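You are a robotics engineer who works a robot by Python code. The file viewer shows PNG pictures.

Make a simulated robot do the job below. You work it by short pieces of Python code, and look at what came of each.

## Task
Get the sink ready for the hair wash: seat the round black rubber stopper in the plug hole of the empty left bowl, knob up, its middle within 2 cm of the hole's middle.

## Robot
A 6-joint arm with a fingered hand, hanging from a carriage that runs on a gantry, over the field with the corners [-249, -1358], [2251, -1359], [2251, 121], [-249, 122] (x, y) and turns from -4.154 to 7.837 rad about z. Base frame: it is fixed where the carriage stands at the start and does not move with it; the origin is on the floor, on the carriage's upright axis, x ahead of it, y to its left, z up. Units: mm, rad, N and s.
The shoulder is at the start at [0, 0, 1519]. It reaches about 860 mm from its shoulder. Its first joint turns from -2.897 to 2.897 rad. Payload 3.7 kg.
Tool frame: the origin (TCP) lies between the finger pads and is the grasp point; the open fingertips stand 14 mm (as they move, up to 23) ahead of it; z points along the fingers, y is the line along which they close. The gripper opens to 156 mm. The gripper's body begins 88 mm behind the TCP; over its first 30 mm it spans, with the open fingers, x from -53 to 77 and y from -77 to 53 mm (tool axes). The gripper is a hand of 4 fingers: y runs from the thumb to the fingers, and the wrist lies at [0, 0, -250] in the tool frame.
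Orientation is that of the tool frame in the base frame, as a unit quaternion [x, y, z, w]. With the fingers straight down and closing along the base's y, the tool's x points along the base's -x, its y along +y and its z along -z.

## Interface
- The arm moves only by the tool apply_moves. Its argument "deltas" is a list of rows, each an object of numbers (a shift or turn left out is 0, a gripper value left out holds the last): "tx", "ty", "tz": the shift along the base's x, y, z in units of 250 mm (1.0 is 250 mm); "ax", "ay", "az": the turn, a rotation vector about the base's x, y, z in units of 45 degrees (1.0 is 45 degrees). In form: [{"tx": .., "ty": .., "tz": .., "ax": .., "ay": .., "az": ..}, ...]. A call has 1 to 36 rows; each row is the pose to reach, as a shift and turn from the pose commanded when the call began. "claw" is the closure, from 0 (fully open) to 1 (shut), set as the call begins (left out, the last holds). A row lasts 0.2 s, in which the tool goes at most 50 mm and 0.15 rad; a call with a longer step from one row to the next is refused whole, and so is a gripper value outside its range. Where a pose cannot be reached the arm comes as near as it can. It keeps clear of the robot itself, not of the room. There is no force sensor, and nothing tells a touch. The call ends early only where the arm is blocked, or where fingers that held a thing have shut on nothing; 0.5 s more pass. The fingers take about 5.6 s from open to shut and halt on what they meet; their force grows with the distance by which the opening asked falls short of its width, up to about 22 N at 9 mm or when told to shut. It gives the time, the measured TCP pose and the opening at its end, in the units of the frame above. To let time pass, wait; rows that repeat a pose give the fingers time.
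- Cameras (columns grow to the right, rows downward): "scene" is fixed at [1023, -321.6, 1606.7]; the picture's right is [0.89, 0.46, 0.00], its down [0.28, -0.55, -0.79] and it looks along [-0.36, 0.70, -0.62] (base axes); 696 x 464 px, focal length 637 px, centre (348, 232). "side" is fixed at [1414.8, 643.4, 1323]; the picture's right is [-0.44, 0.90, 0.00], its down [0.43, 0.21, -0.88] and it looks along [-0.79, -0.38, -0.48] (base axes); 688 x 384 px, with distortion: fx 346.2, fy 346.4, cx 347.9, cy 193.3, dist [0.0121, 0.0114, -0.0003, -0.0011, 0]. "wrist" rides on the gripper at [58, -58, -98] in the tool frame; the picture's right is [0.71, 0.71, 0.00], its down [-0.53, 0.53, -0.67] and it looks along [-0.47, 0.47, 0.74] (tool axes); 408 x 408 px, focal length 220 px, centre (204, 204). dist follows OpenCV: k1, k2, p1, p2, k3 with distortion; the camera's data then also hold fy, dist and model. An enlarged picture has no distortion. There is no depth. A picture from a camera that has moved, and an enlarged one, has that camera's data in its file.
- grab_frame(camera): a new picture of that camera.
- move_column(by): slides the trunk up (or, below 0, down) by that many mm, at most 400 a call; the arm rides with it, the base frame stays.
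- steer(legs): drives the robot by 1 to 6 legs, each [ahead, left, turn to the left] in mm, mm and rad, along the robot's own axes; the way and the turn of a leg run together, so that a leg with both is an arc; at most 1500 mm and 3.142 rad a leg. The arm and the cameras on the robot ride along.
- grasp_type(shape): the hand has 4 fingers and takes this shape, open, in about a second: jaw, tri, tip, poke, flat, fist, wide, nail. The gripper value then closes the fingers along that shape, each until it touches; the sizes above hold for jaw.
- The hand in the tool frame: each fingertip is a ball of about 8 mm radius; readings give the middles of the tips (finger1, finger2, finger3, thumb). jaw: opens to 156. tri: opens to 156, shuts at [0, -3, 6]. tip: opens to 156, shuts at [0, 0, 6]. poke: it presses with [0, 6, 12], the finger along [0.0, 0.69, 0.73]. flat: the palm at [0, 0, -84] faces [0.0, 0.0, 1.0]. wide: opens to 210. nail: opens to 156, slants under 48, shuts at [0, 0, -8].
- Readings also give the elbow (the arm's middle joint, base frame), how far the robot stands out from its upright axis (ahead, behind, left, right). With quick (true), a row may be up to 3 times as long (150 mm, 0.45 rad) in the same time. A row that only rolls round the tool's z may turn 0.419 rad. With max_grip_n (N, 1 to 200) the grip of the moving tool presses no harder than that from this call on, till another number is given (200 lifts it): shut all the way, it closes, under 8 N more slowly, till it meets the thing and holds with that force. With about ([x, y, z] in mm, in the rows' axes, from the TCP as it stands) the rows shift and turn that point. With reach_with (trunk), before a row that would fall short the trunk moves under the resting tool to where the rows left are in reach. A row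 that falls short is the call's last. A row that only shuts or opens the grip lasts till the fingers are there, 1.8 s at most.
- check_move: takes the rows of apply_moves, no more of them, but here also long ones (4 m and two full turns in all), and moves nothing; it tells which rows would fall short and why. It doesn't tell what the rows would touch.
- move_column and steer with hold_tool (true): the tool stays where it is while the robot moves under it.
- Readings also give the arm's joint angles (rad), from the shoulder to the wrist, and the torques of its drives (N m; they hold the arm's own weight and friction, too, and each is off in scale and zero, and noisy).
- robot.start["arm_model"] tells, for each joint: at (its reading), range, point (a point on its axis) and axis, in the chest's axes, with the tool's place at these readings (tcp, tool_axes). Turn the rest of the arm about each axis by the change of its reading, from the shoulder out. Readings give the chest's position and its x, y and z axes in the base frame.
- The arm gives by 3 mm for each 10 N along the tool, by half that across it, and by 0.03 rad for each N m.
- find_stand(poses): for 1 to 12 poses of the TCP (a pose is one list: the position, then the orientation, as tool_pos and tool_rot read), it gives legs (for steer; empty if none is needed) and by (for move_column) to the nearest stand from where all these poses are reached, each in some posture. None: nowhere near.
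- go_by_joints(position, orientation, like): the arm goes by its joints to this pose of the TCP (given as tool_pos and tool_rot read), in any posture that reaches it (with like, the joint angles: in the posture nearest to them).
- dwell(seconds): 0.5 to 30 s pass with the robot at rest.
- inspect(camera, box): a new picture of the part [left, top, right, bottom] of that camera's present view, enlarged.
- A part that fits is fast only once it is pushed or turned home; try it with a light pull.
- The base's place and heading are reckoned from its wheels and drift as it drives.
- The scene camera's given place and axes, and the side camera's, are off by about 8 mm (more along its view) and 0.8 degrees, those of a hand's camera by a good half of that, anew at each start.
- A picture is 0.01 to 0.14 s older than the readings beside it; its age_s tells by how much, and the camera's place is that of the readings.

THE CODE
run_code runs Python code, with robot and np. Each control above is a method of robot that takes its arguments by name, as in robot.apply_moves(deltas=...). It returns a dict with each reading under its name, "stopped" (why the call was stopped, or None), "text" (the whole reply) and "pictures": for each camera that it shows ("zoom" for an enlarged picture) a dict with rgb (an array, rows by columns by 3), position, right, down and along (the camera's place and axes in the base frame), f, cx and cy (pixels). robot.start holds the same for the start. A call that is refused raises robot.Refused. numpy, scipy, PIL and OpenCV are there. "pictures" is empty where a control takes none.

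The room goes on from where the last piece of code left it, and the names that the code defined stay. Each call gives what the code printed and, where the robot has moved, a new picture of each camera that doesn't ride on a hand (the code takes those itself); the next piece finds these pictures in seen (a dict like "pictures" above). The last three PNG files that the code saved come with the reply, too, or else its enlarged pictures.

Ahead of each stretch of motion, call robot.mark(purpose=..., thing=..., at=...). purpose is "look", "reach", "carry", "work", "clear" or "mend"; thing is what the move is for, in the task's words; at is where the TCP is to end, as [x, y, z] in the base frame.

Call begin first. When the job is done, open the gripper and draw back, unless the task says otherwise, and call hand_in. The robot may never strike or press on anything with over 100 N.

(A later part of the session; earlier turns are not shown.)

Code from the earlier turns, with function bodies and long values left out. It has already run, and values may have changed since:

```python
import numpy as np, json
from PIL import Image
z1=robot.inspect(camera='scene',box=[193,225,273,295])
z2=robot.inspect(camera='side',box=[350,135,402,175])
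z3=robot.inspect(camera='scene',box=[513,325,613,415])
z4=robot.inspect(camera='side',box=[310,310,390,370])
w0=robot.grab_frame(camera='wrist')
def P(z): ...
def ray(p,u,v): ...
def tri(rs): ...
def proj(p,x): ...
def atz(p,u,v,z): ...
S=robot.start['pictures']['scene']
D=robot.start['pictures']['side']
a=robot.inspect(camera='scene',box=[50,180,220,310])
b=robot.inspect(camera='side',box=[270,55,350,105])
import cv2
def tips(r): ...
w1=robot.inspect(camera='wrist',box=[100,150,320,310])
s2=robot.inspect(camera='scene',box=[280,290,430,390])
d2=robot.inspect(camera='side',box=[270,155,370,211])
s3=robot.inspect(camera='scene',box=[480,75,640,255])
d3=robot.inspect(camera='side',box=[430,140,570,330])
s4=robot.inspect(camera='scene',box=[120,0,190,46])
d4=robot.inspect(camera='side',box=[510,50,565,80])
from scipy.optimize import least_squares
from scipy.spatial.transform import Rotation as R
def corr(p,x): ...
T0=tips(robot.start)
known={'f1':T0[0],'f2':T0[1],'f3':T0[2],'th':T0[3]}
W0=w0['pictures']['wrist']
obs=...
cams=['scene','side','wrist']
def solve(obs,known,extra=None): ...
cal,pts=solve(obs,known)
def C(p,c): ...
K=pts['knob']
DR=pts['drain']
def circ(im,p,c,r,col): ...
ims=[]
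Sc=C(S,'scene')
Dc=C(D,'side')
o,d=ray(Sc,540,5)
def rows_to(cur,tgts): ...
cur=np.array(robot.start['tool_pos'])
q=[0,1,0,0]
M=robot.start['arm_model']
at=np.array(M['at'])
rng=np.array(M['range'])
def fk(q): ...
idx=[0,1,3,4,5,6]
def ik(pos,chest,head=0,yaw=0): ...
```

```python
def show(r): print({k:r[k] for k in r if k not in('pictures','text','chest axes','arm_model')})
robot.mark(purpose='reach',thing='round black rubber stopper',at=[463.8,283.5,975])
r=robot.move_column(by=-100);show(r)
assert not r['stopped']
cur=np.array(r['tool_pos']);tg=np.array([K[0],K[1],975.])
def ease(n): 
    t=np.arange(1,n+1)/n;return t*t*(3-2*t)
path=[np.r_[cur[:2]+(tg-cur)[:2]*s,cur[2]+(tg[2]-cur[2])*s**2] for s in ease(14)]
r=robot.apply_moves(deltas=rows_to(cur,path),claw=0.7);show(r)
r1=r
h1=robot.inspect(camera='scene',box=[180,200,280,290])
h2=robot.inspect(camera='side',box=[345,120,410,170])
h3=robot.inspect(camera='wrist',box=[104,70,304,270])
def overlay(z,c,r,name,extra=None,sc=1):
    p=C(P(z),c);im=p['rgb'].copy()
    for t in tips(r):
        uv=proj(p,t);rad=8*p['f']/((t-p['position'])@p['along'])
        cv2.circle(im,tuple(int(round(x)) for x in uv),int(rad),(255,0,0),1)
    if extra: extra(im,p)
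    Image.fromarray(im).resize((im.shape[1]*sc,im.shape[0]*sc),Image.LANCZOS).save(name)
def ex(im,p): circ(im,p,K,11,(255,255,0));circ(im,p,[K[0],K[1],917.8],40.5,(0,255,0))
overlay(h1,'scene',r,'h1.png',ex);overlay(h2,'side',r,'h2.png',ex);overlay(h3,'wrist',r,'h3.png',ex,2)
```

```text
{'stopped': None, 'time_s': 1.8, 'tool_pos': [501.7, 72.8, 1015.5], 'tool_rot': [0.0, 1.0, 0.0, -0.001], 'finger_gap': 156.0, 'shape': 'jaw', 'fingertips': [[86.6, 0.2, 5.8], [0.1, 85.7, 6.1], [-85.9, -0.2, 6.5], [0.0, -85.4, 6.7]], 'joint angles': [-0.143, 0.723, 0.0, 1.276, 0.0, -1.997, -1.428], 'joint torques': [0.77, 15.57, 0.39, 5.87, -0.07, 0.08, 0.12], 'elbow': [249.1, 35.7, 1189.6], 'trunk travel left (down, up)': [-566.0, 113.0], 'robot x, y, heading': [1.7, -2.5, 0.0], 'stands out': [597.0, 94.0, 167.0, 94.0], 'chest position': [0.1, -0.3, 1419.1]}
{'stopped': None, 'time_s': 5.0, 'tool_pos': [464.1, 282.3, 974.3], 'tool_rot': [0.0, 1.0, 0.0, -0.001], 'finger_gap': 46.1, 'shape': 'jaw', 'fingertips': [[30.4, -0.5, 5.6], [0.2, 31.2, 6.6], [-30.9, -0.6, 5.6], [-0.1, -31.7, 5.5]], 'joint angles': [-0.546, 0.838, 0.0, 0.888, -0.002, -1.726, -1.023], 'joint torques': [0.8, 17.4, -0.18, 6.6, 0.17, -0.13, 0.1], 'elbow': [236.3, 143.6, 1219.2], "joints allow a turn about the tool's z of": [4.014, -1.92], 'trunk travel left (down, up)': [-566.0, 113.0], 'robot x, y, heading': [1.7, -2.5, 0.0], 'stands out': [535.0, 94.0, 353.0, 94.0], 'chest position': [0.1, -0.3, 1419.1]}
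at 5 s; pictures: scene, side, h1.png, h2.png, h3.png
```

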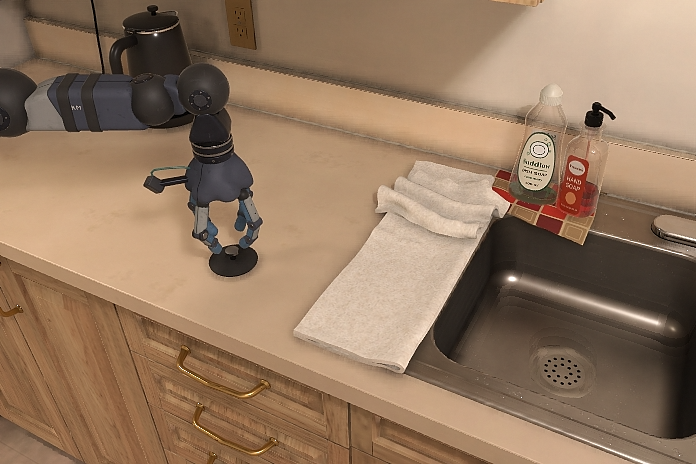

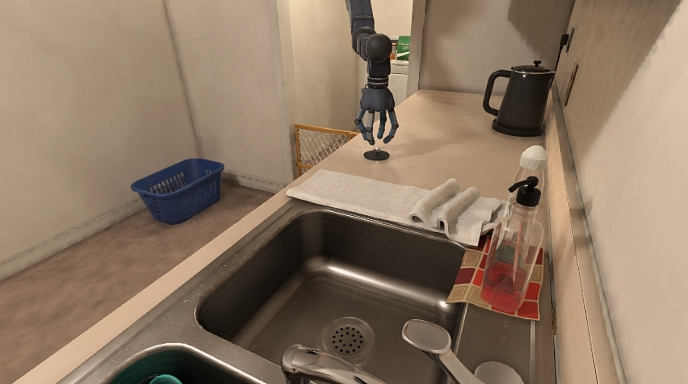

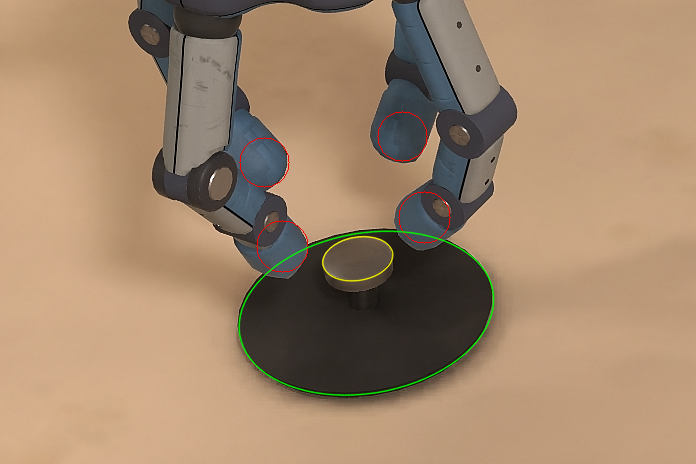

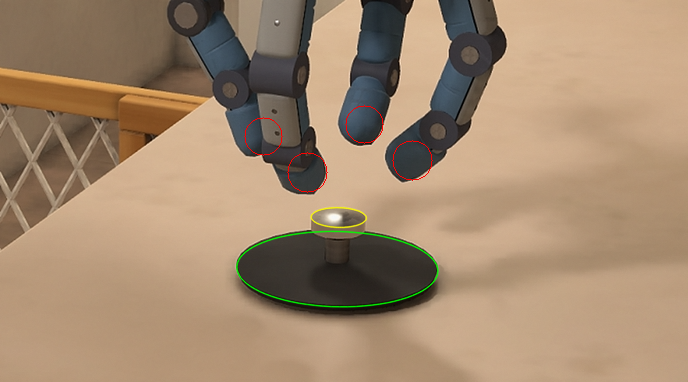

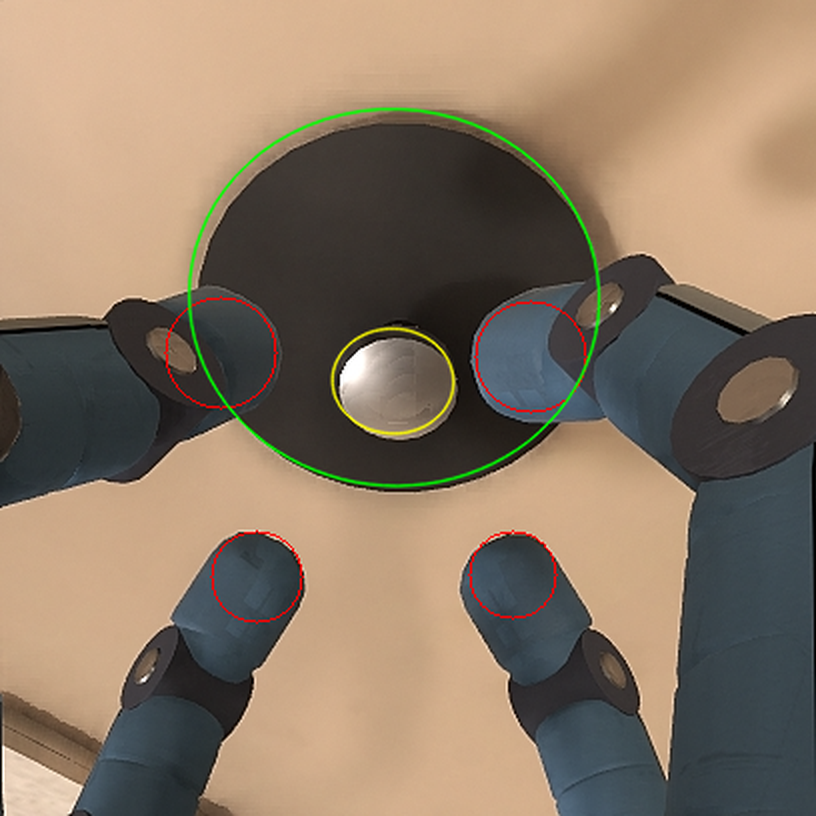

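```python
print('wrist knob',atz(C(P(h3),'wrist'),398/2,388/2,K[2]))
print(tri([ray(C(P(h3),'wrist'),398/2,388/2),ray(C(P(z1),'scene'),340,166),ray(C(P(z2),'side'),351,128)]))
cur=np.array(r['tool_pos']);tg=np.array([464.0,283.7,937.0])
robot.mark(purpose='reach',thing='round black rubber stopper',at=tg.tolist())
r=robot.apply_moves(deltas=rows_to(cur,[cur+(tg-cur)*s for s in ease(5)]));show(r)
assert not r['stopped']
r=robot.apply_moves(deltas=[{}],claw=1.0,max_grip_n=10);show(r)
r2=r
g1=robot.inspect(camera='scene',box=[180,210,280,290])
g2=robot.inspect(camera='side',box=[345,125,410,170])
g3=robot.inspect(camera='wrist',box=[104,100,304,300])
overlay(g1,'scene',r,'h1.png',ex);overlay(g2,'side',r,'h2.png',ex);overlay(g3,'wrist',r,'h3.png',ex,2)
```

```text
wrist knob [463.85032293 285.04878777 939.44740835]
(array([463.76127049, 284.00764875, 939.56651026]), [np.float64(0.9160034320395934), np.float64(0.4570246709263883), np.float64(0.5341567776344966)])
{'stopped': None, 'time_s': 6.2, 'tool_pos': [464.3, 284.0, 937.0], 'tool_rot': [0.0, 1.0, 0.0, -0.001], 'finger_gap': 46.9, 'shape': 'jaw', 'fingertips': [[30.4, -0.5, 5.6], [0.2, 31.2, 6.6], [-30.9, -0.6, 5.6], [-0.1, -31.7, 5.5]], 'joint angles': [-0.55, 0.853, 0.0, 0.716, -0.003, -1.571, -1.019], 'joint torques': [1.09, 17.33, 0.3, 6.13, -0.05, -0.06, 0.09], 'elbow': [238.5, 146.6, 1224.1], "joints allow a turn about the tool's z of": [4.189, -2.269], 'trunk travel left (down, up)': [-566.0, 113.0], 'robot x, y, heading': [1.7, -2.5, 0.0], 'stands out': [535.0, 94.0, 355.0, 94.0], 'chest position': [0.1, -0.3, 1419.1]}
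{'stopped': None, 'time_s': 8.0, 'tool_pos': [464.3, 283.9, 937.0], 'tool_rot': [0.0, 1.0, 0.0, -0.001], 'finger_gap': 16.4, 'shape': 'jaw', 'fingertips': [[15.6, 0.4, 5.0], [-0.4, 14.7, 6.3], [-15.1, -0.4, 5.6], [0.4, -13.7, 4.9]], 'joint angles': [-0.55, 0.852, 0.0, 0.719, -0.003, -1.571, -1.019], 'joint torques': [0.74, 17.66, 0.06, 6.19, -0.06, -0.08, 0.05], 'elbow': [237.1, 147.1, 1221.6], "joints allow a turn about the tool's z of": [4.189, -2.269], 'trunk travel left (down, up)': [-566.0, 113.0], 'robot x, y, heading': [1.7, -2.5, 0.0], 'stands out': [523.0, 94.0, 344.0, 94.0], 'chest position': [0.1, -0.3, 1419.1]}
at 8 s; pictures: scene, side, h1.png, h2.png, h3.png
```

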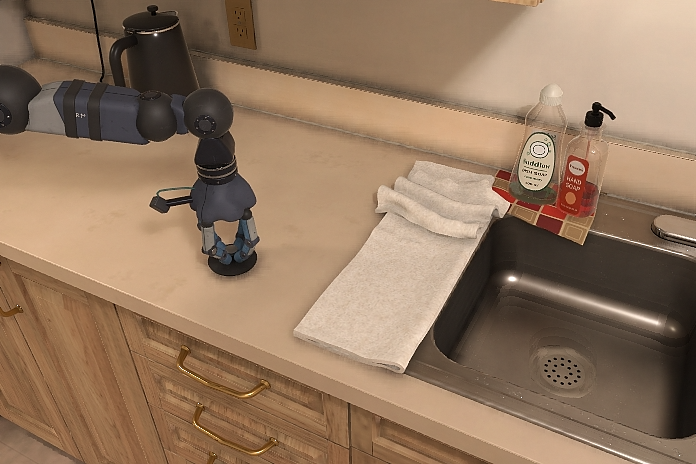

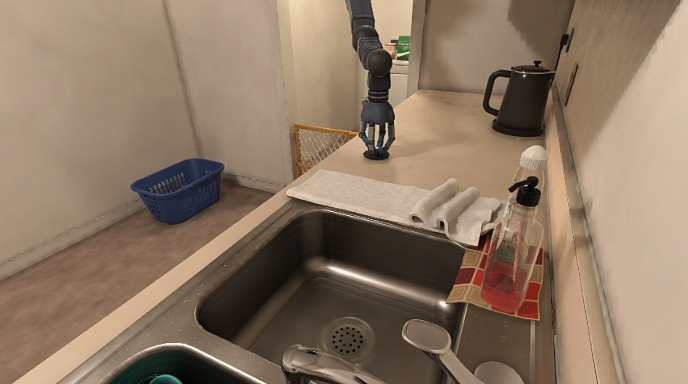

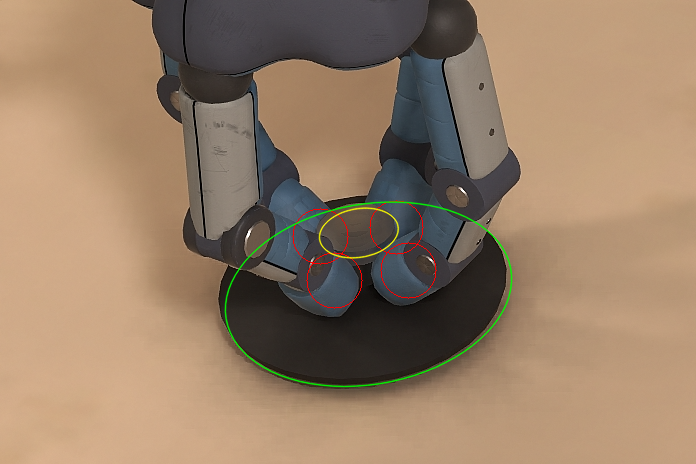

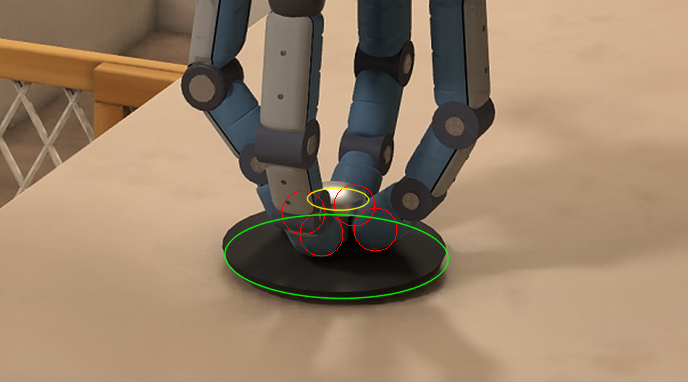

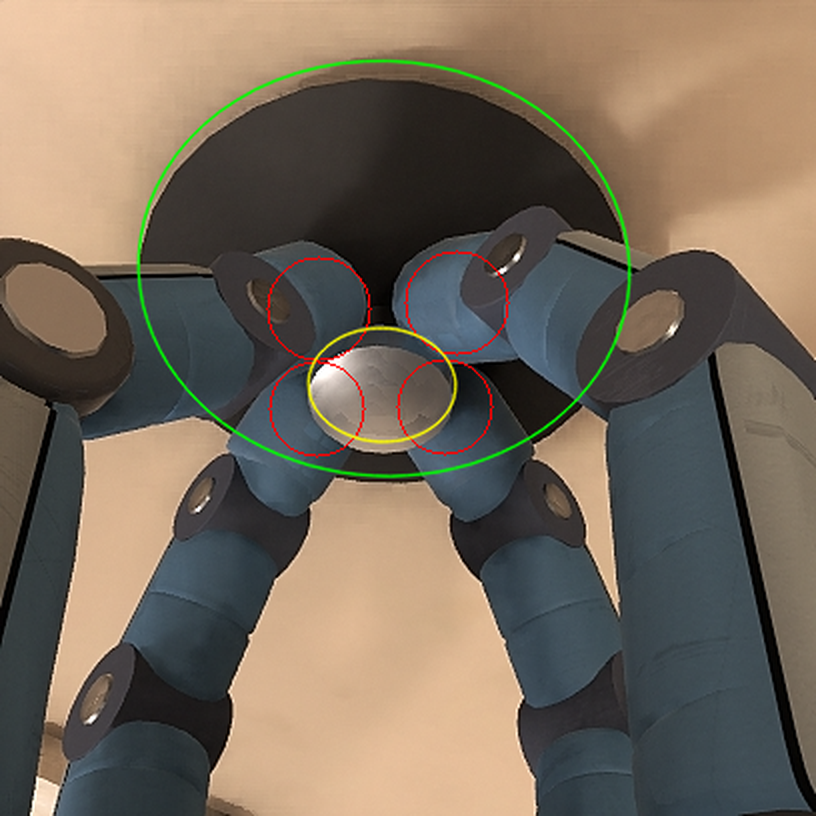

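```python
print('fold',tri([ray(C(P(s3),'scene'),278/2,772/2),ray(C(P(d3),'side'),345/2,295/2)]),tri([ray(C(P(s3),'scene'),365/2,675/2),ray(C(P(d3),'side'),455/2,313/2)]))
print('fold far',tri([ray(Sc,382,186),ray(C(P(d3),'side'),500/2,155/2)]))
cur=np.array(r['tool_pos']);tg=np.array([442,329,1008.])
robot.mark(purpose='carry',thing='round black rubber stopper',at=[994.5,437.2,785])
path=[np.r_[cur[:2]+(tg-cur)[:2]*s**2.5,cur[2]+(tg[2]-cur[2])*s] for s in ease(8)]
r=robot.apply_moves(deltas=rows_to(cur,path));show(r)
r3=r
l1=robot.inspect(camera='scene',box=[180,160,280,240])
l2=robot.inspect(camera='side',box=[360,100,425,145])
l3=robot.inspect(camera='wrist',box=[104,100,304,300])
def exh(im,p):
    t=np.array(r['tool_pos']);circ(im,p,t+[0,0,4],11,(255,255,0));circ(im,p,t+[0,0,-17.6],40.5,(0,255,0))
overlay(l1,'scene',r,'h1.png',exh);overlay(l2,'side',r,'h2.png',exh);overlay(l3,'wrist',r,'h3.png',exh,2)
```

```text
fold (array([808.97068999, 500.38555792, 956.4556134 ]), [np.float64(1.7485371638838707), np.float64(1.7485371638835356)]) (array([818.87662708, 555.07506473, 964.46976062]), [np.float64(0.049420945158859614), np.float64(0.04942094515889015)])
fold far (array([613.84556411, 538.96395606, 954.63407424]), [np.float64(0.31927127718243736), np.float64(0.3192712771824849)])
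{'stopped': None, 'time_s': 10.1, 'tool_pos': [441.1, 329.8, 1007.3], 'tool_rot': [0.0, 1.0, 0.0, -0.001], 'finger_gap': 16.4, 'shape': 'jaw', 'fingertips': [[14.5, -0.6, 5.3], [0.0, 14.2, 5.1], [-13.4, -0.5, 4.9], [0.4, -13.7, 4.9]], 'joint angles': [-0.642, 0.883, 0.0, 0.918, -0.002, -1.803, -0.927], 'joint torques': [1.38, 17.34, -0.24, 6.62, 0.06, -0.03, 0.03], 'elbow': [229.4, 173.3, 1232.1], "joints allow a turn about the tool's z of": [3.84, -2.094], 'trunk travel left (down, up)': [-566.0, 113.0], 'robot x, y, heading': [1.7, -2.5, 0.0], 'stands out': [500.0, 94.0, 389.0, 94.0], 'chest position': [0.1, -0.3, 1419.1]}
at 10 s; pictures: scene, side, h1.png, h2.png, h3.png
```

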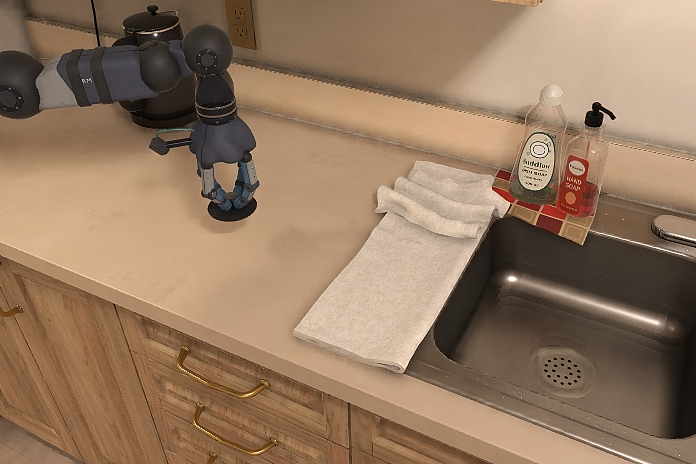

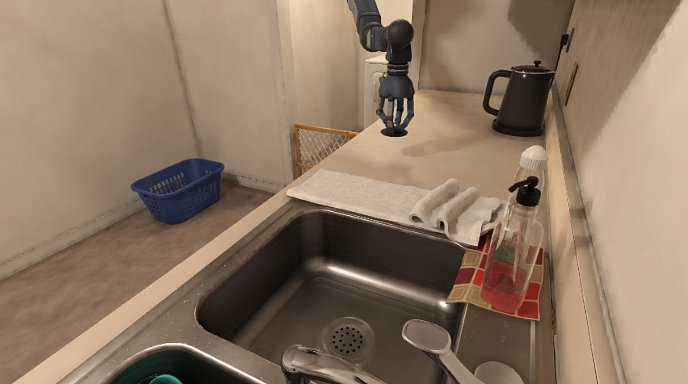

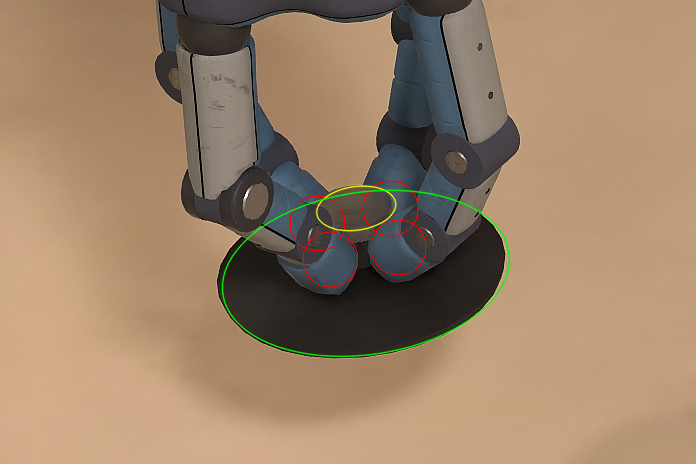

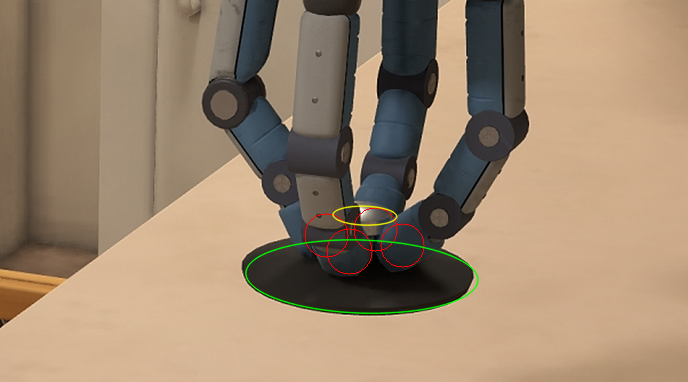

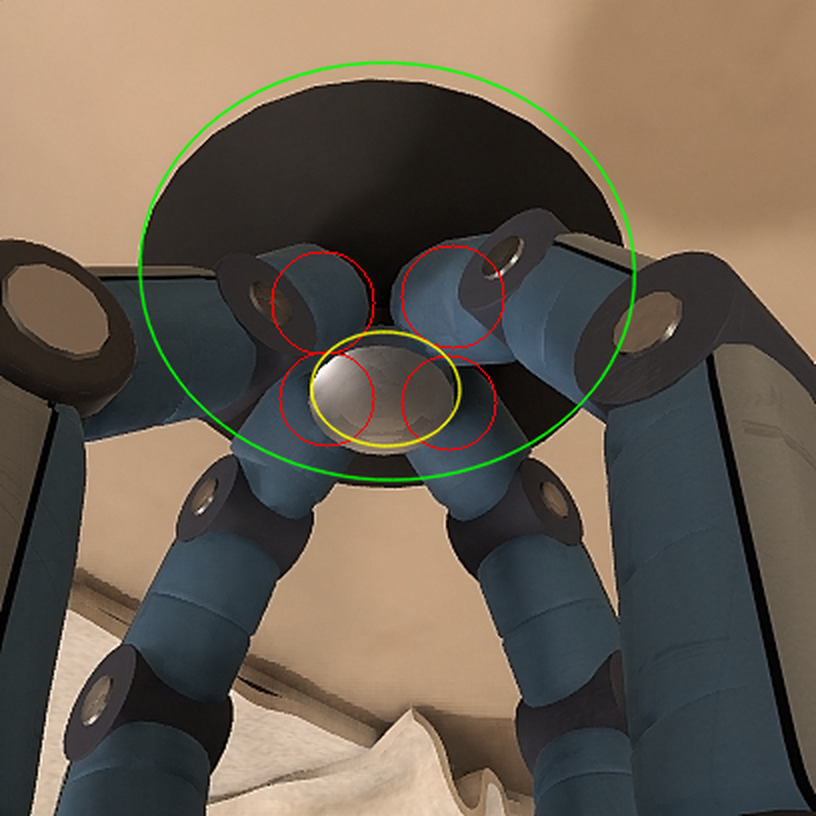

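```python
cur=np.array(r['tool_pos'])
robot.mark(purpose='carry',thing='round black rubber stopper',at=[994.5,437.2,785])
r=robot.steer(legs=[[float(DR[0]-cur[0]),float(DR[1]-cur[1]),0.0]]);show(r)
r4=r
t=np.array(r['tool_pos'])
def box(p,x,w,h):
    u,v=proj(p,x);H,W=p['rgb'].shape[:2]
    return [int(max(0,u-w)),int(max(0,v-h)),int(min(W,u+w)),int(min(H,v+h))]
m1=robot.inspect(camera='scene',box=box(Sc,t,60,40))
m2=robot.inspect(camera='side',box=box(Dc,t,63,35))
m3=robot.grab_frame(camera='wrist')
def exd(im,p): exh(im,p);circ(im,p,DR,35,(0,255,255))
overlay(m1,'scene',r,'h1.png',exd);overlay(m2,'side',r,'h2.png',exd);overlay(m3,'wrist',r,'h3.png',exd,2)
```

```text
{'stopped': None, 'time_s': 13.4, 'tool_pos': [999.4, 435.9, 1007.2], 'tool_rot': [0.002, 1.0, 0.0, 0.0], 'finger_gap': 16.0, 'shape': 'jaw', 'fingertips': [[15.3, -0.5, 5.7], [0.3, 14.2, 5.9], [-13.4, -0.5, 4.9], [0.4, -13.7, 4.9]], 'joint angles': [-0.642, 0.883, 0.0, 0.918, 0.0, -1.803, -0.929], 'joint torques': [1.06, 17.28, 0.86, 6.27, -0.05, 0.0, 0.15], 'elbow': [787.0, 274.3, 1231.3], 'trunk travel left (down, up)': [-566.0, 113.0], 'robot x, y, heading': [561.9, 111.3, -0.003], 'stands out': [500.0, 94.0, 389.0, 94.0], 'chest position': [557.4, 107.6, 1419.5]}
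at 13 s; pictures: scene, side, h1.png, h2.png, h3.png
```

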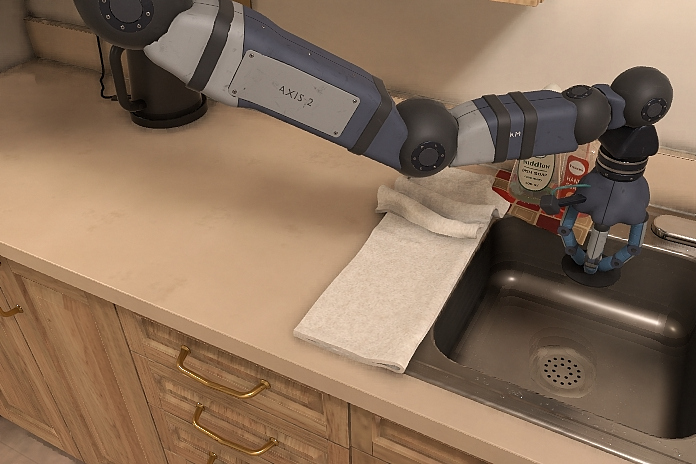

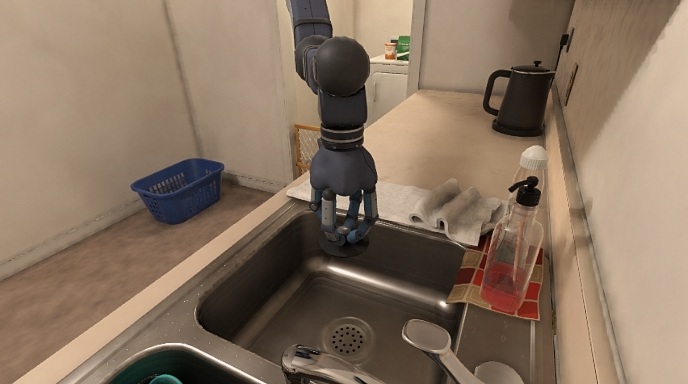

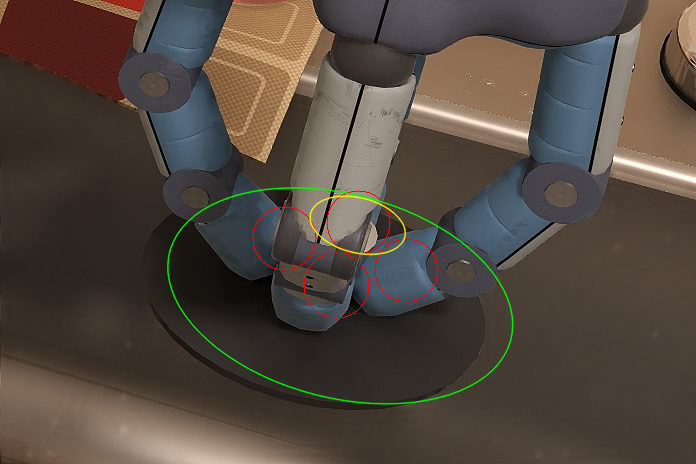

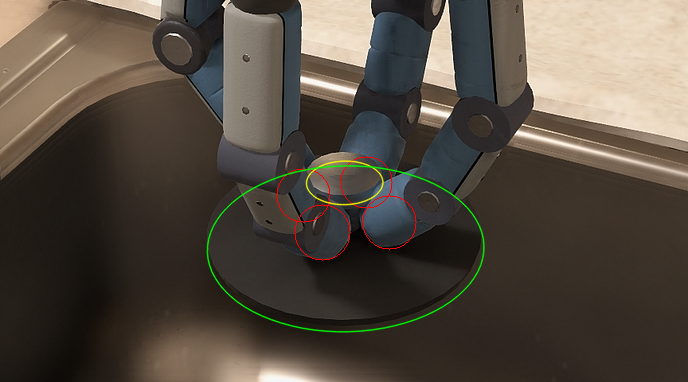

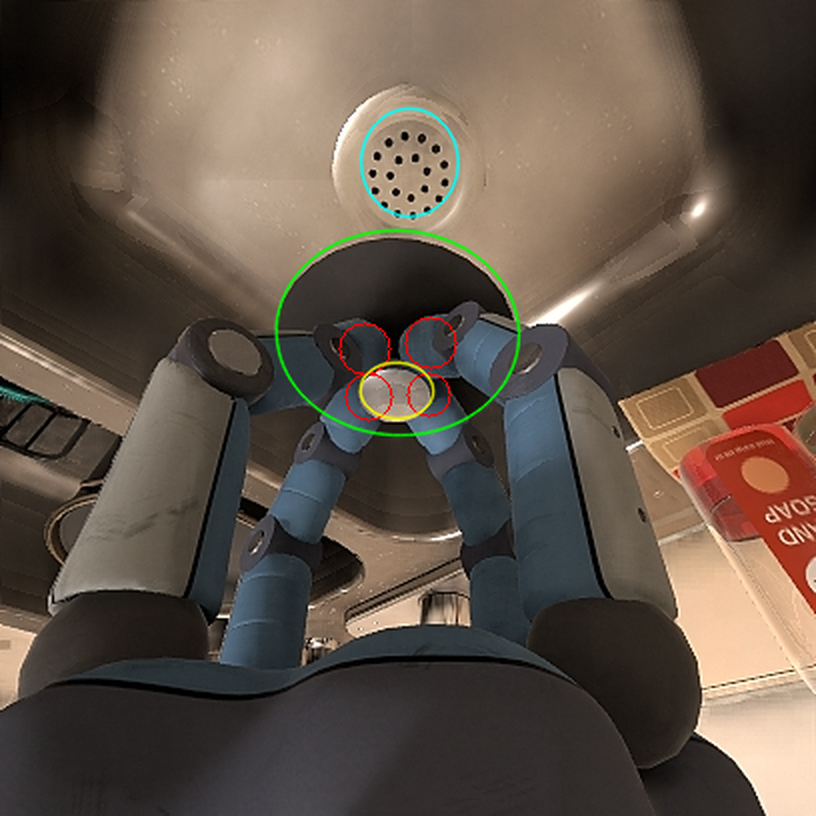

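```python
m4=robot.inspect(camera='wrist',box=[154,35,254,135])
r=robot.move_column(by=-160);show(r)
r5=r
t=np.array(r['tool_pos'])
n1=robot.inspect(camera='scene',box=box(Sc,DR+[0,0,35],78,52))
n2=robot.inspect(camera='side',box=box(Dc,DR+[0,0,35],72,40))
n3=robot.inspect(camera='wrist',box=[104,50,304,250])
overlay(n1,'scene',r,'h1.png',exd,2);overlay(n2,'side',r,'h2.png',exd,2)
Image.fromarray(np.hstack([P(m4)['rgb'],P(n3)['rgb']])).resize((1632,816),Image.LANCZOS).save('h3.png')
```

```text
{'stopped': None, 'time_s': 15.9, 'tool_pos': [999.3, 437.8, 848.2], 'tool_rot': [0.002, 1.0, 0.0, 0.0], 'finger_gap': 15.6, 'shape': 'jaw', 'fingertips': [[14.1, -0.8, 4.5], [0.3, 14.2, 5.9], [-13.4, 0.3, 6.0], [0.4, -13.7, 4.9]], 'joint angles': [-0.642, 0.883, 0.0, 0.923, 0.0, -1.805, -0.929], 'joint torques': [1.17, 17.78, 0.56, 6.36, 0.04, 0.08, 0.09], 'elbow': [787.3, 275.4, 1073.7], 'trunk travel left (down, up)': [-406.0, 273.0], 'robot x, y, heading': [562.3, 111.3, -0.003], 'stands out': [500.0, 94.0, 389.0, 94.0], 'chest position': [557.3, 108.7, 1259.4]}
at 16 s; pictures: scene, side, h1.png, h2.png, h3.png
```

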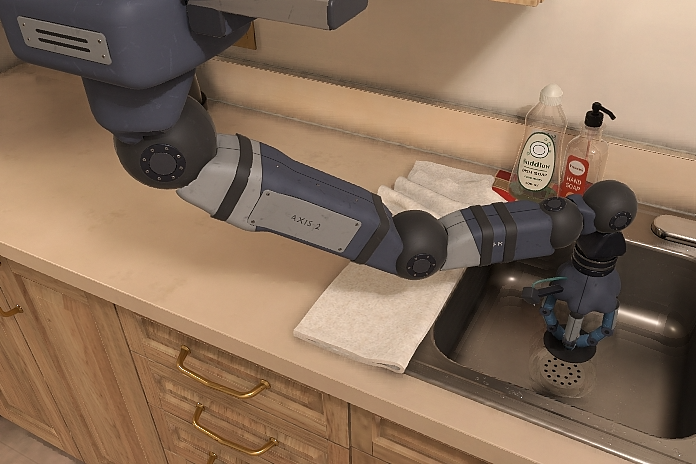

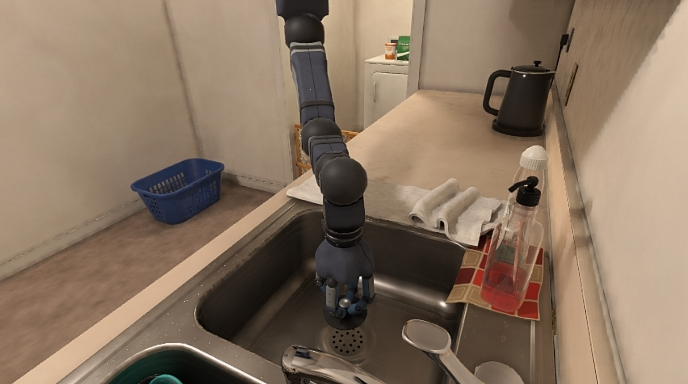

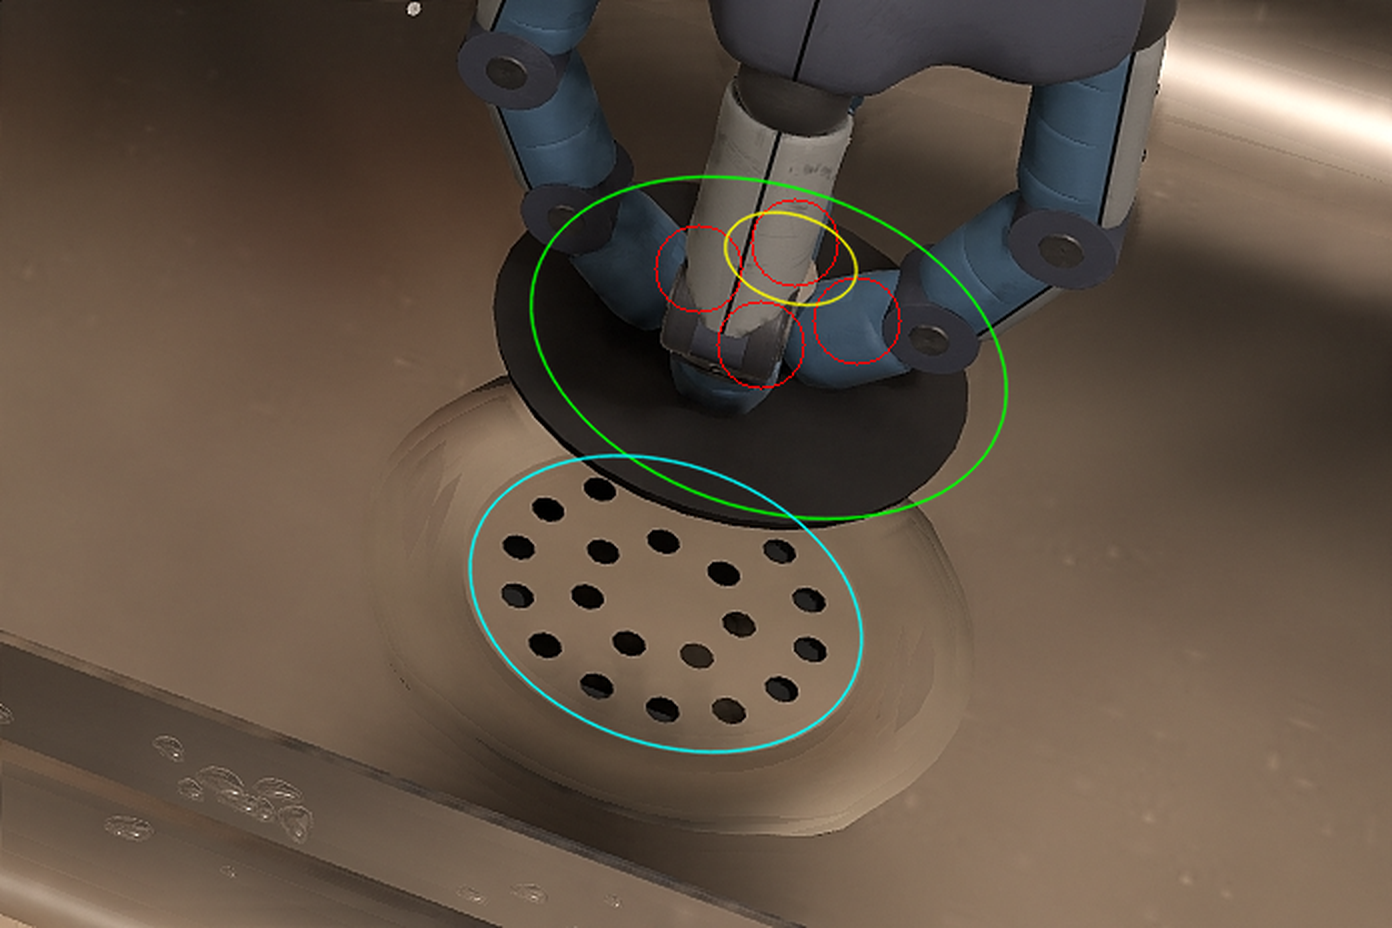

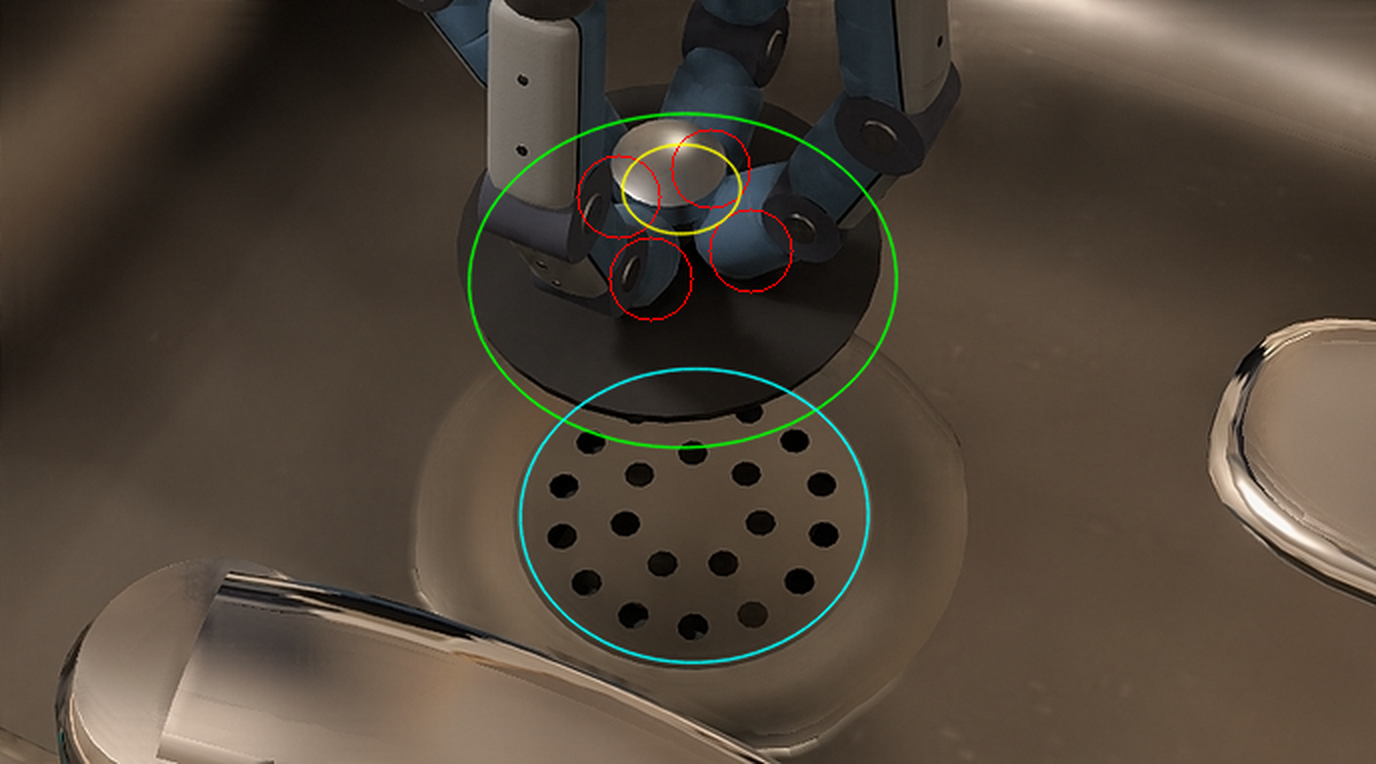

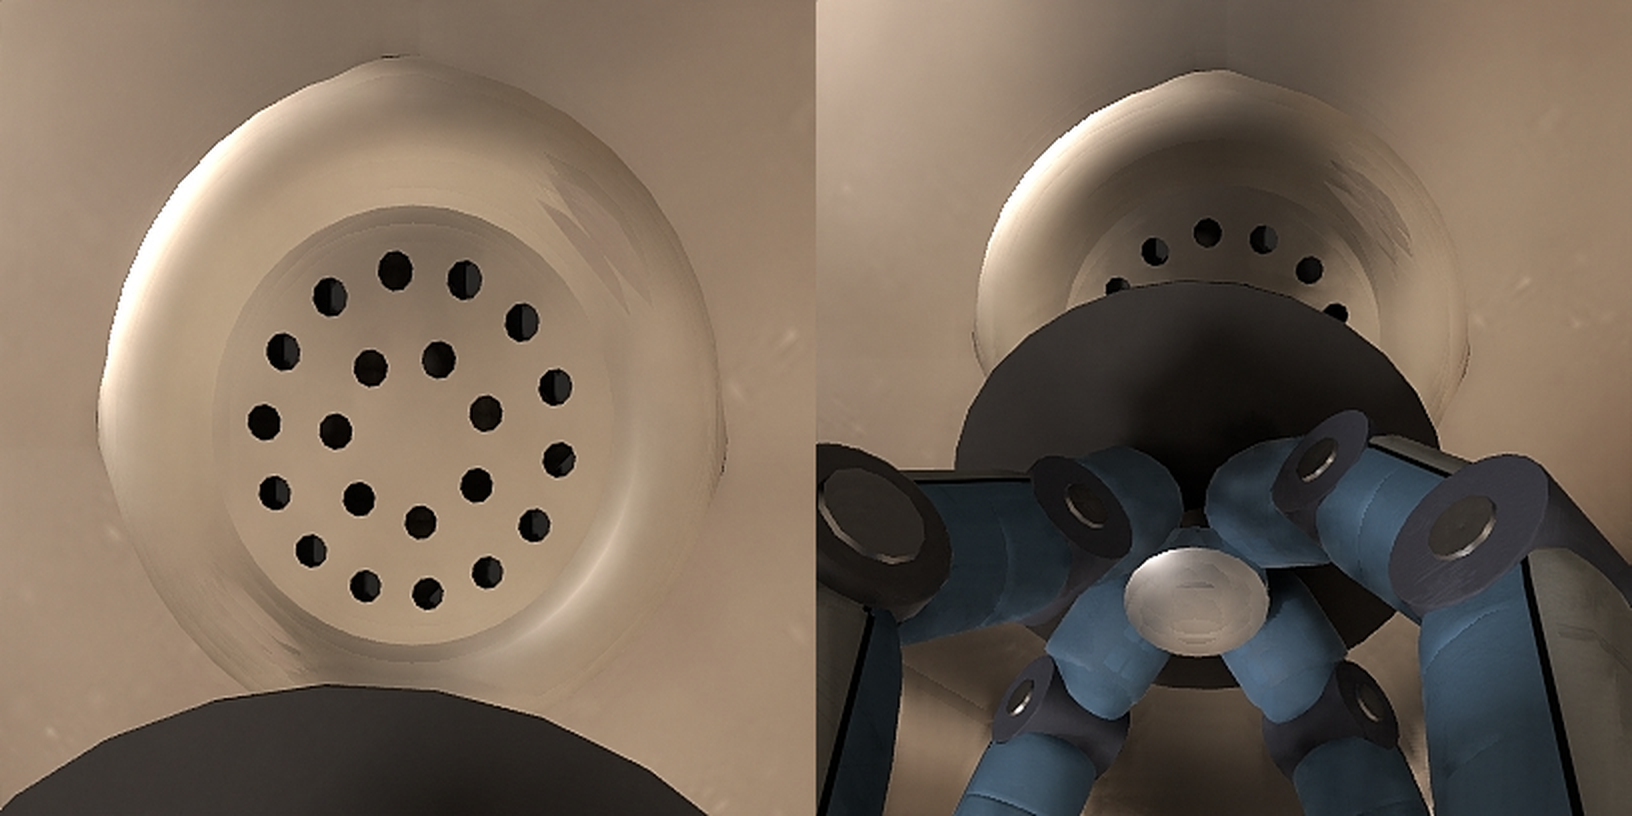

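```python
c0=t+[0,0,-17.6]
pa=C(P(n1),'scene');pb=C(P(n2),'side')
ua=proj(pa,c0)+np.array([-37,6.5])/2;ub=proj(pb,c0)+np.array([-13,-28])/2
cs,e=tri([ray(pa,*ua),ray(pb,*ub)]);print('disc now',cs,e,'offset to drain',DR-cs)
print('wrist drain',atz(C(P(m4),'wrist'),411/2,440/2,DR[2]))
for (u1,v1),(u2,v2) in (((395,271),(1208-816,233)),((464,280),(1264-816,239)),((330,297),(1155-816,251)),((522,322),(1309-816,270))):
    print(tri([ray(C(P(m4),'wrist'),u1/2,v1/2),ray(C(P(n3),'wrist'),u2/2,v2/2)]))
# flange rim fit
rimS=[(172,215),(185,158),(240,114),(310,105),(400,124),(490,183),(524,270),(500,335),(440,374),(330,368),(240,328),(192,283)]
rimD=[(140,215),(150,150),(190,90),(260,48),(328,39),(400,54),(460,88),(505,140),(512,200),(490,268),(440,320)]
def f(x):
    o=[]
    for p,L in((C(P(z3),'scene'),rimS),(C(P(z4),'side'),rimD)):
        for u,v in L:o.append(np.linalg.norm(atz(p,u,v,x[2])[:2]-x[:2])-x[3])
    return o
s=least_squares(f,[*DR,56]);print('rim',s.x,np.round(s.fun,1))
o,d=ray(C(P(s2),'scene'),63,213);k=((pts['tow']-o)[:2]@d[:2])/(d[:2]@d[:2]);print('towel bottom',o+k*d)
print(robot.check_move(deltas=rows_to(t,[[1001,441,800],[1001,441,785],[1001,441,778]]))['text'])
```

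```text
disc now [994.08062756 432.75765426 830.92324393] [np.float64(0.30625600801515007), np.float64(0.3062560080151262)] offset to drain [  0.46538041   4.46324217 -72.14463712]
wrist drain [1000.35704787  443.02043609  758.77860681]
(array([984.29280662, 422.84073413, 754.28446783]), [np.float64(0.1662294931013916), np.float64(0.1662294931016852)])
(array([976.91042253, 432.49078468, 753.18476047]), [np.float64(0.1169483212994235), np.float64(0.11694832129966969)])
(array([995.1759968 , 417.4872717 , 753.99237393]), [np.float64(0.2771315493612046), np.float64(0.27713154936134)])
(array([974.17681927, 444.18245912, 753.95838458]), [np.float64(0.23563852892916046), np.float64(0.23563852892890047)])
rim [994.94335235 437.08843158 760.04101741  55.51849635] [-1.  -0.1  1.   0.3  0.1  0.7 -1.2 -1.   0.8 -0.6  0.2  1.   0.8 -0.
  0.1  0.6 -0.2 -1.3 -0.9  1.  -0.2 -0.3  0.2]
towel bottom [640.1789738  185.69733524 915.20260498]
every row is in reach
fingertips at the last pose, as now bent (base frame): [[986.0, 439.0, 773.0], [1001.0, 454.0, 772.0], [1015.0, 440.0, 772.0], [1001.0, 426.0, 773.0]]
at 16 s; pictures: scene, side
```

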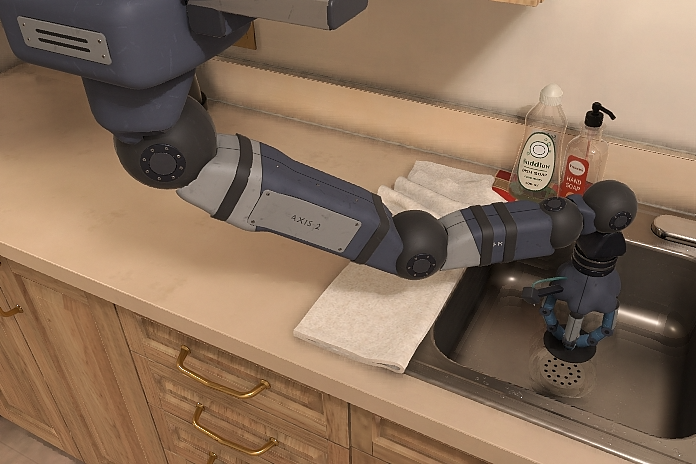

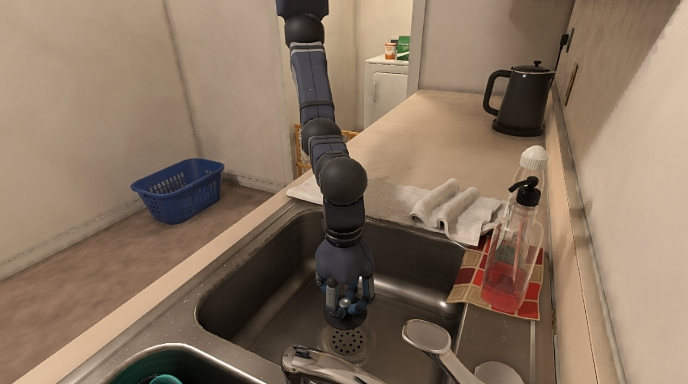

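```python
cur=np.array(r['tool_pos']);tg=np.array([cur[0]+0.6,cur[1]+4.4,779.5])
robot.mark(purpose='carry',thing='round black rubber stopper',at=tg.round(1).tolist())
n=10;tt=np.arange(1,n+1)/n;ss=1-(1-tt)**3*(1+3*tt)
path=[np.r_[cur[:2]+(tg-cur)[:2]*min(1,s*1.5),cur[2]+(tg[2]-cur[2])*s] for s in ss]
r=robot.apply_moves(deltas=rows_to(cur,path));show(r)
r6=r
t6=np.array(r['tool_pos'])
p1=robot.inspect(camera='scene',box=box(Sc,DR+[0,0,15],60,40))
p2=robot.inspect(camera='side',box=box(Dc,DR+[0,0,15],58,32))
p3=robot.inspect(camera='wrist',box=[104,50,304,250])
def exs(im,p): circ(im,p,cs+t6-t,40.5,(0,255,0))
overlay(p1,'scene',r,'h1.png',exs,2);overlay(p2,'side',r,'h2.png',exs,2)
Image.fromarray(np.hstack([P(n3)['rgb'],P(p3)['rgb']])).resize((1632,816),Image.LANCZOS).save('h3.png')
print(cs+t6-t)
```

```text
{'stopped': None, 'time_s': 18.1, 'tool_pos': [1000.4, 441.0, 780.6], 'tool_rot': [0.002, 1.0, 0.001, 0.001], 'finger_gap': 16.0, 'shape': 'jaw', 'fingertips': [[14.1, -0.8, 4.5], [0.2, 13.6, 5.5], [-14.2, -0.4, 5.0], [0.4, -13.7, 4.9]], 'joint angles': [-0.646, 0.918, 0.0, 0.597, -0.009, -1.513, -0.915], 'joint torques': [0.91, 14.43, 0.14, 5.01, -0.07, 0.42, 0.12], 'elbow': [789.5, 283.4, 1082.0], "joints allow a turn about the tool's z of": [4.014, -2.094], 'trunk travel left (down, up)': [-406.0, 273.0], 'robot x, y, heading': [562.3, 111.3, -0.003], 'stands out': [501.0, 94.0, 394.0, 94.0], 'chest position': [557.4, 108.7, 1259.5]}
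[995.18062756 435.95765426 763.32324393]
at 18 s; pictures: scene, side, h1.png, h2.png, h3.png
```

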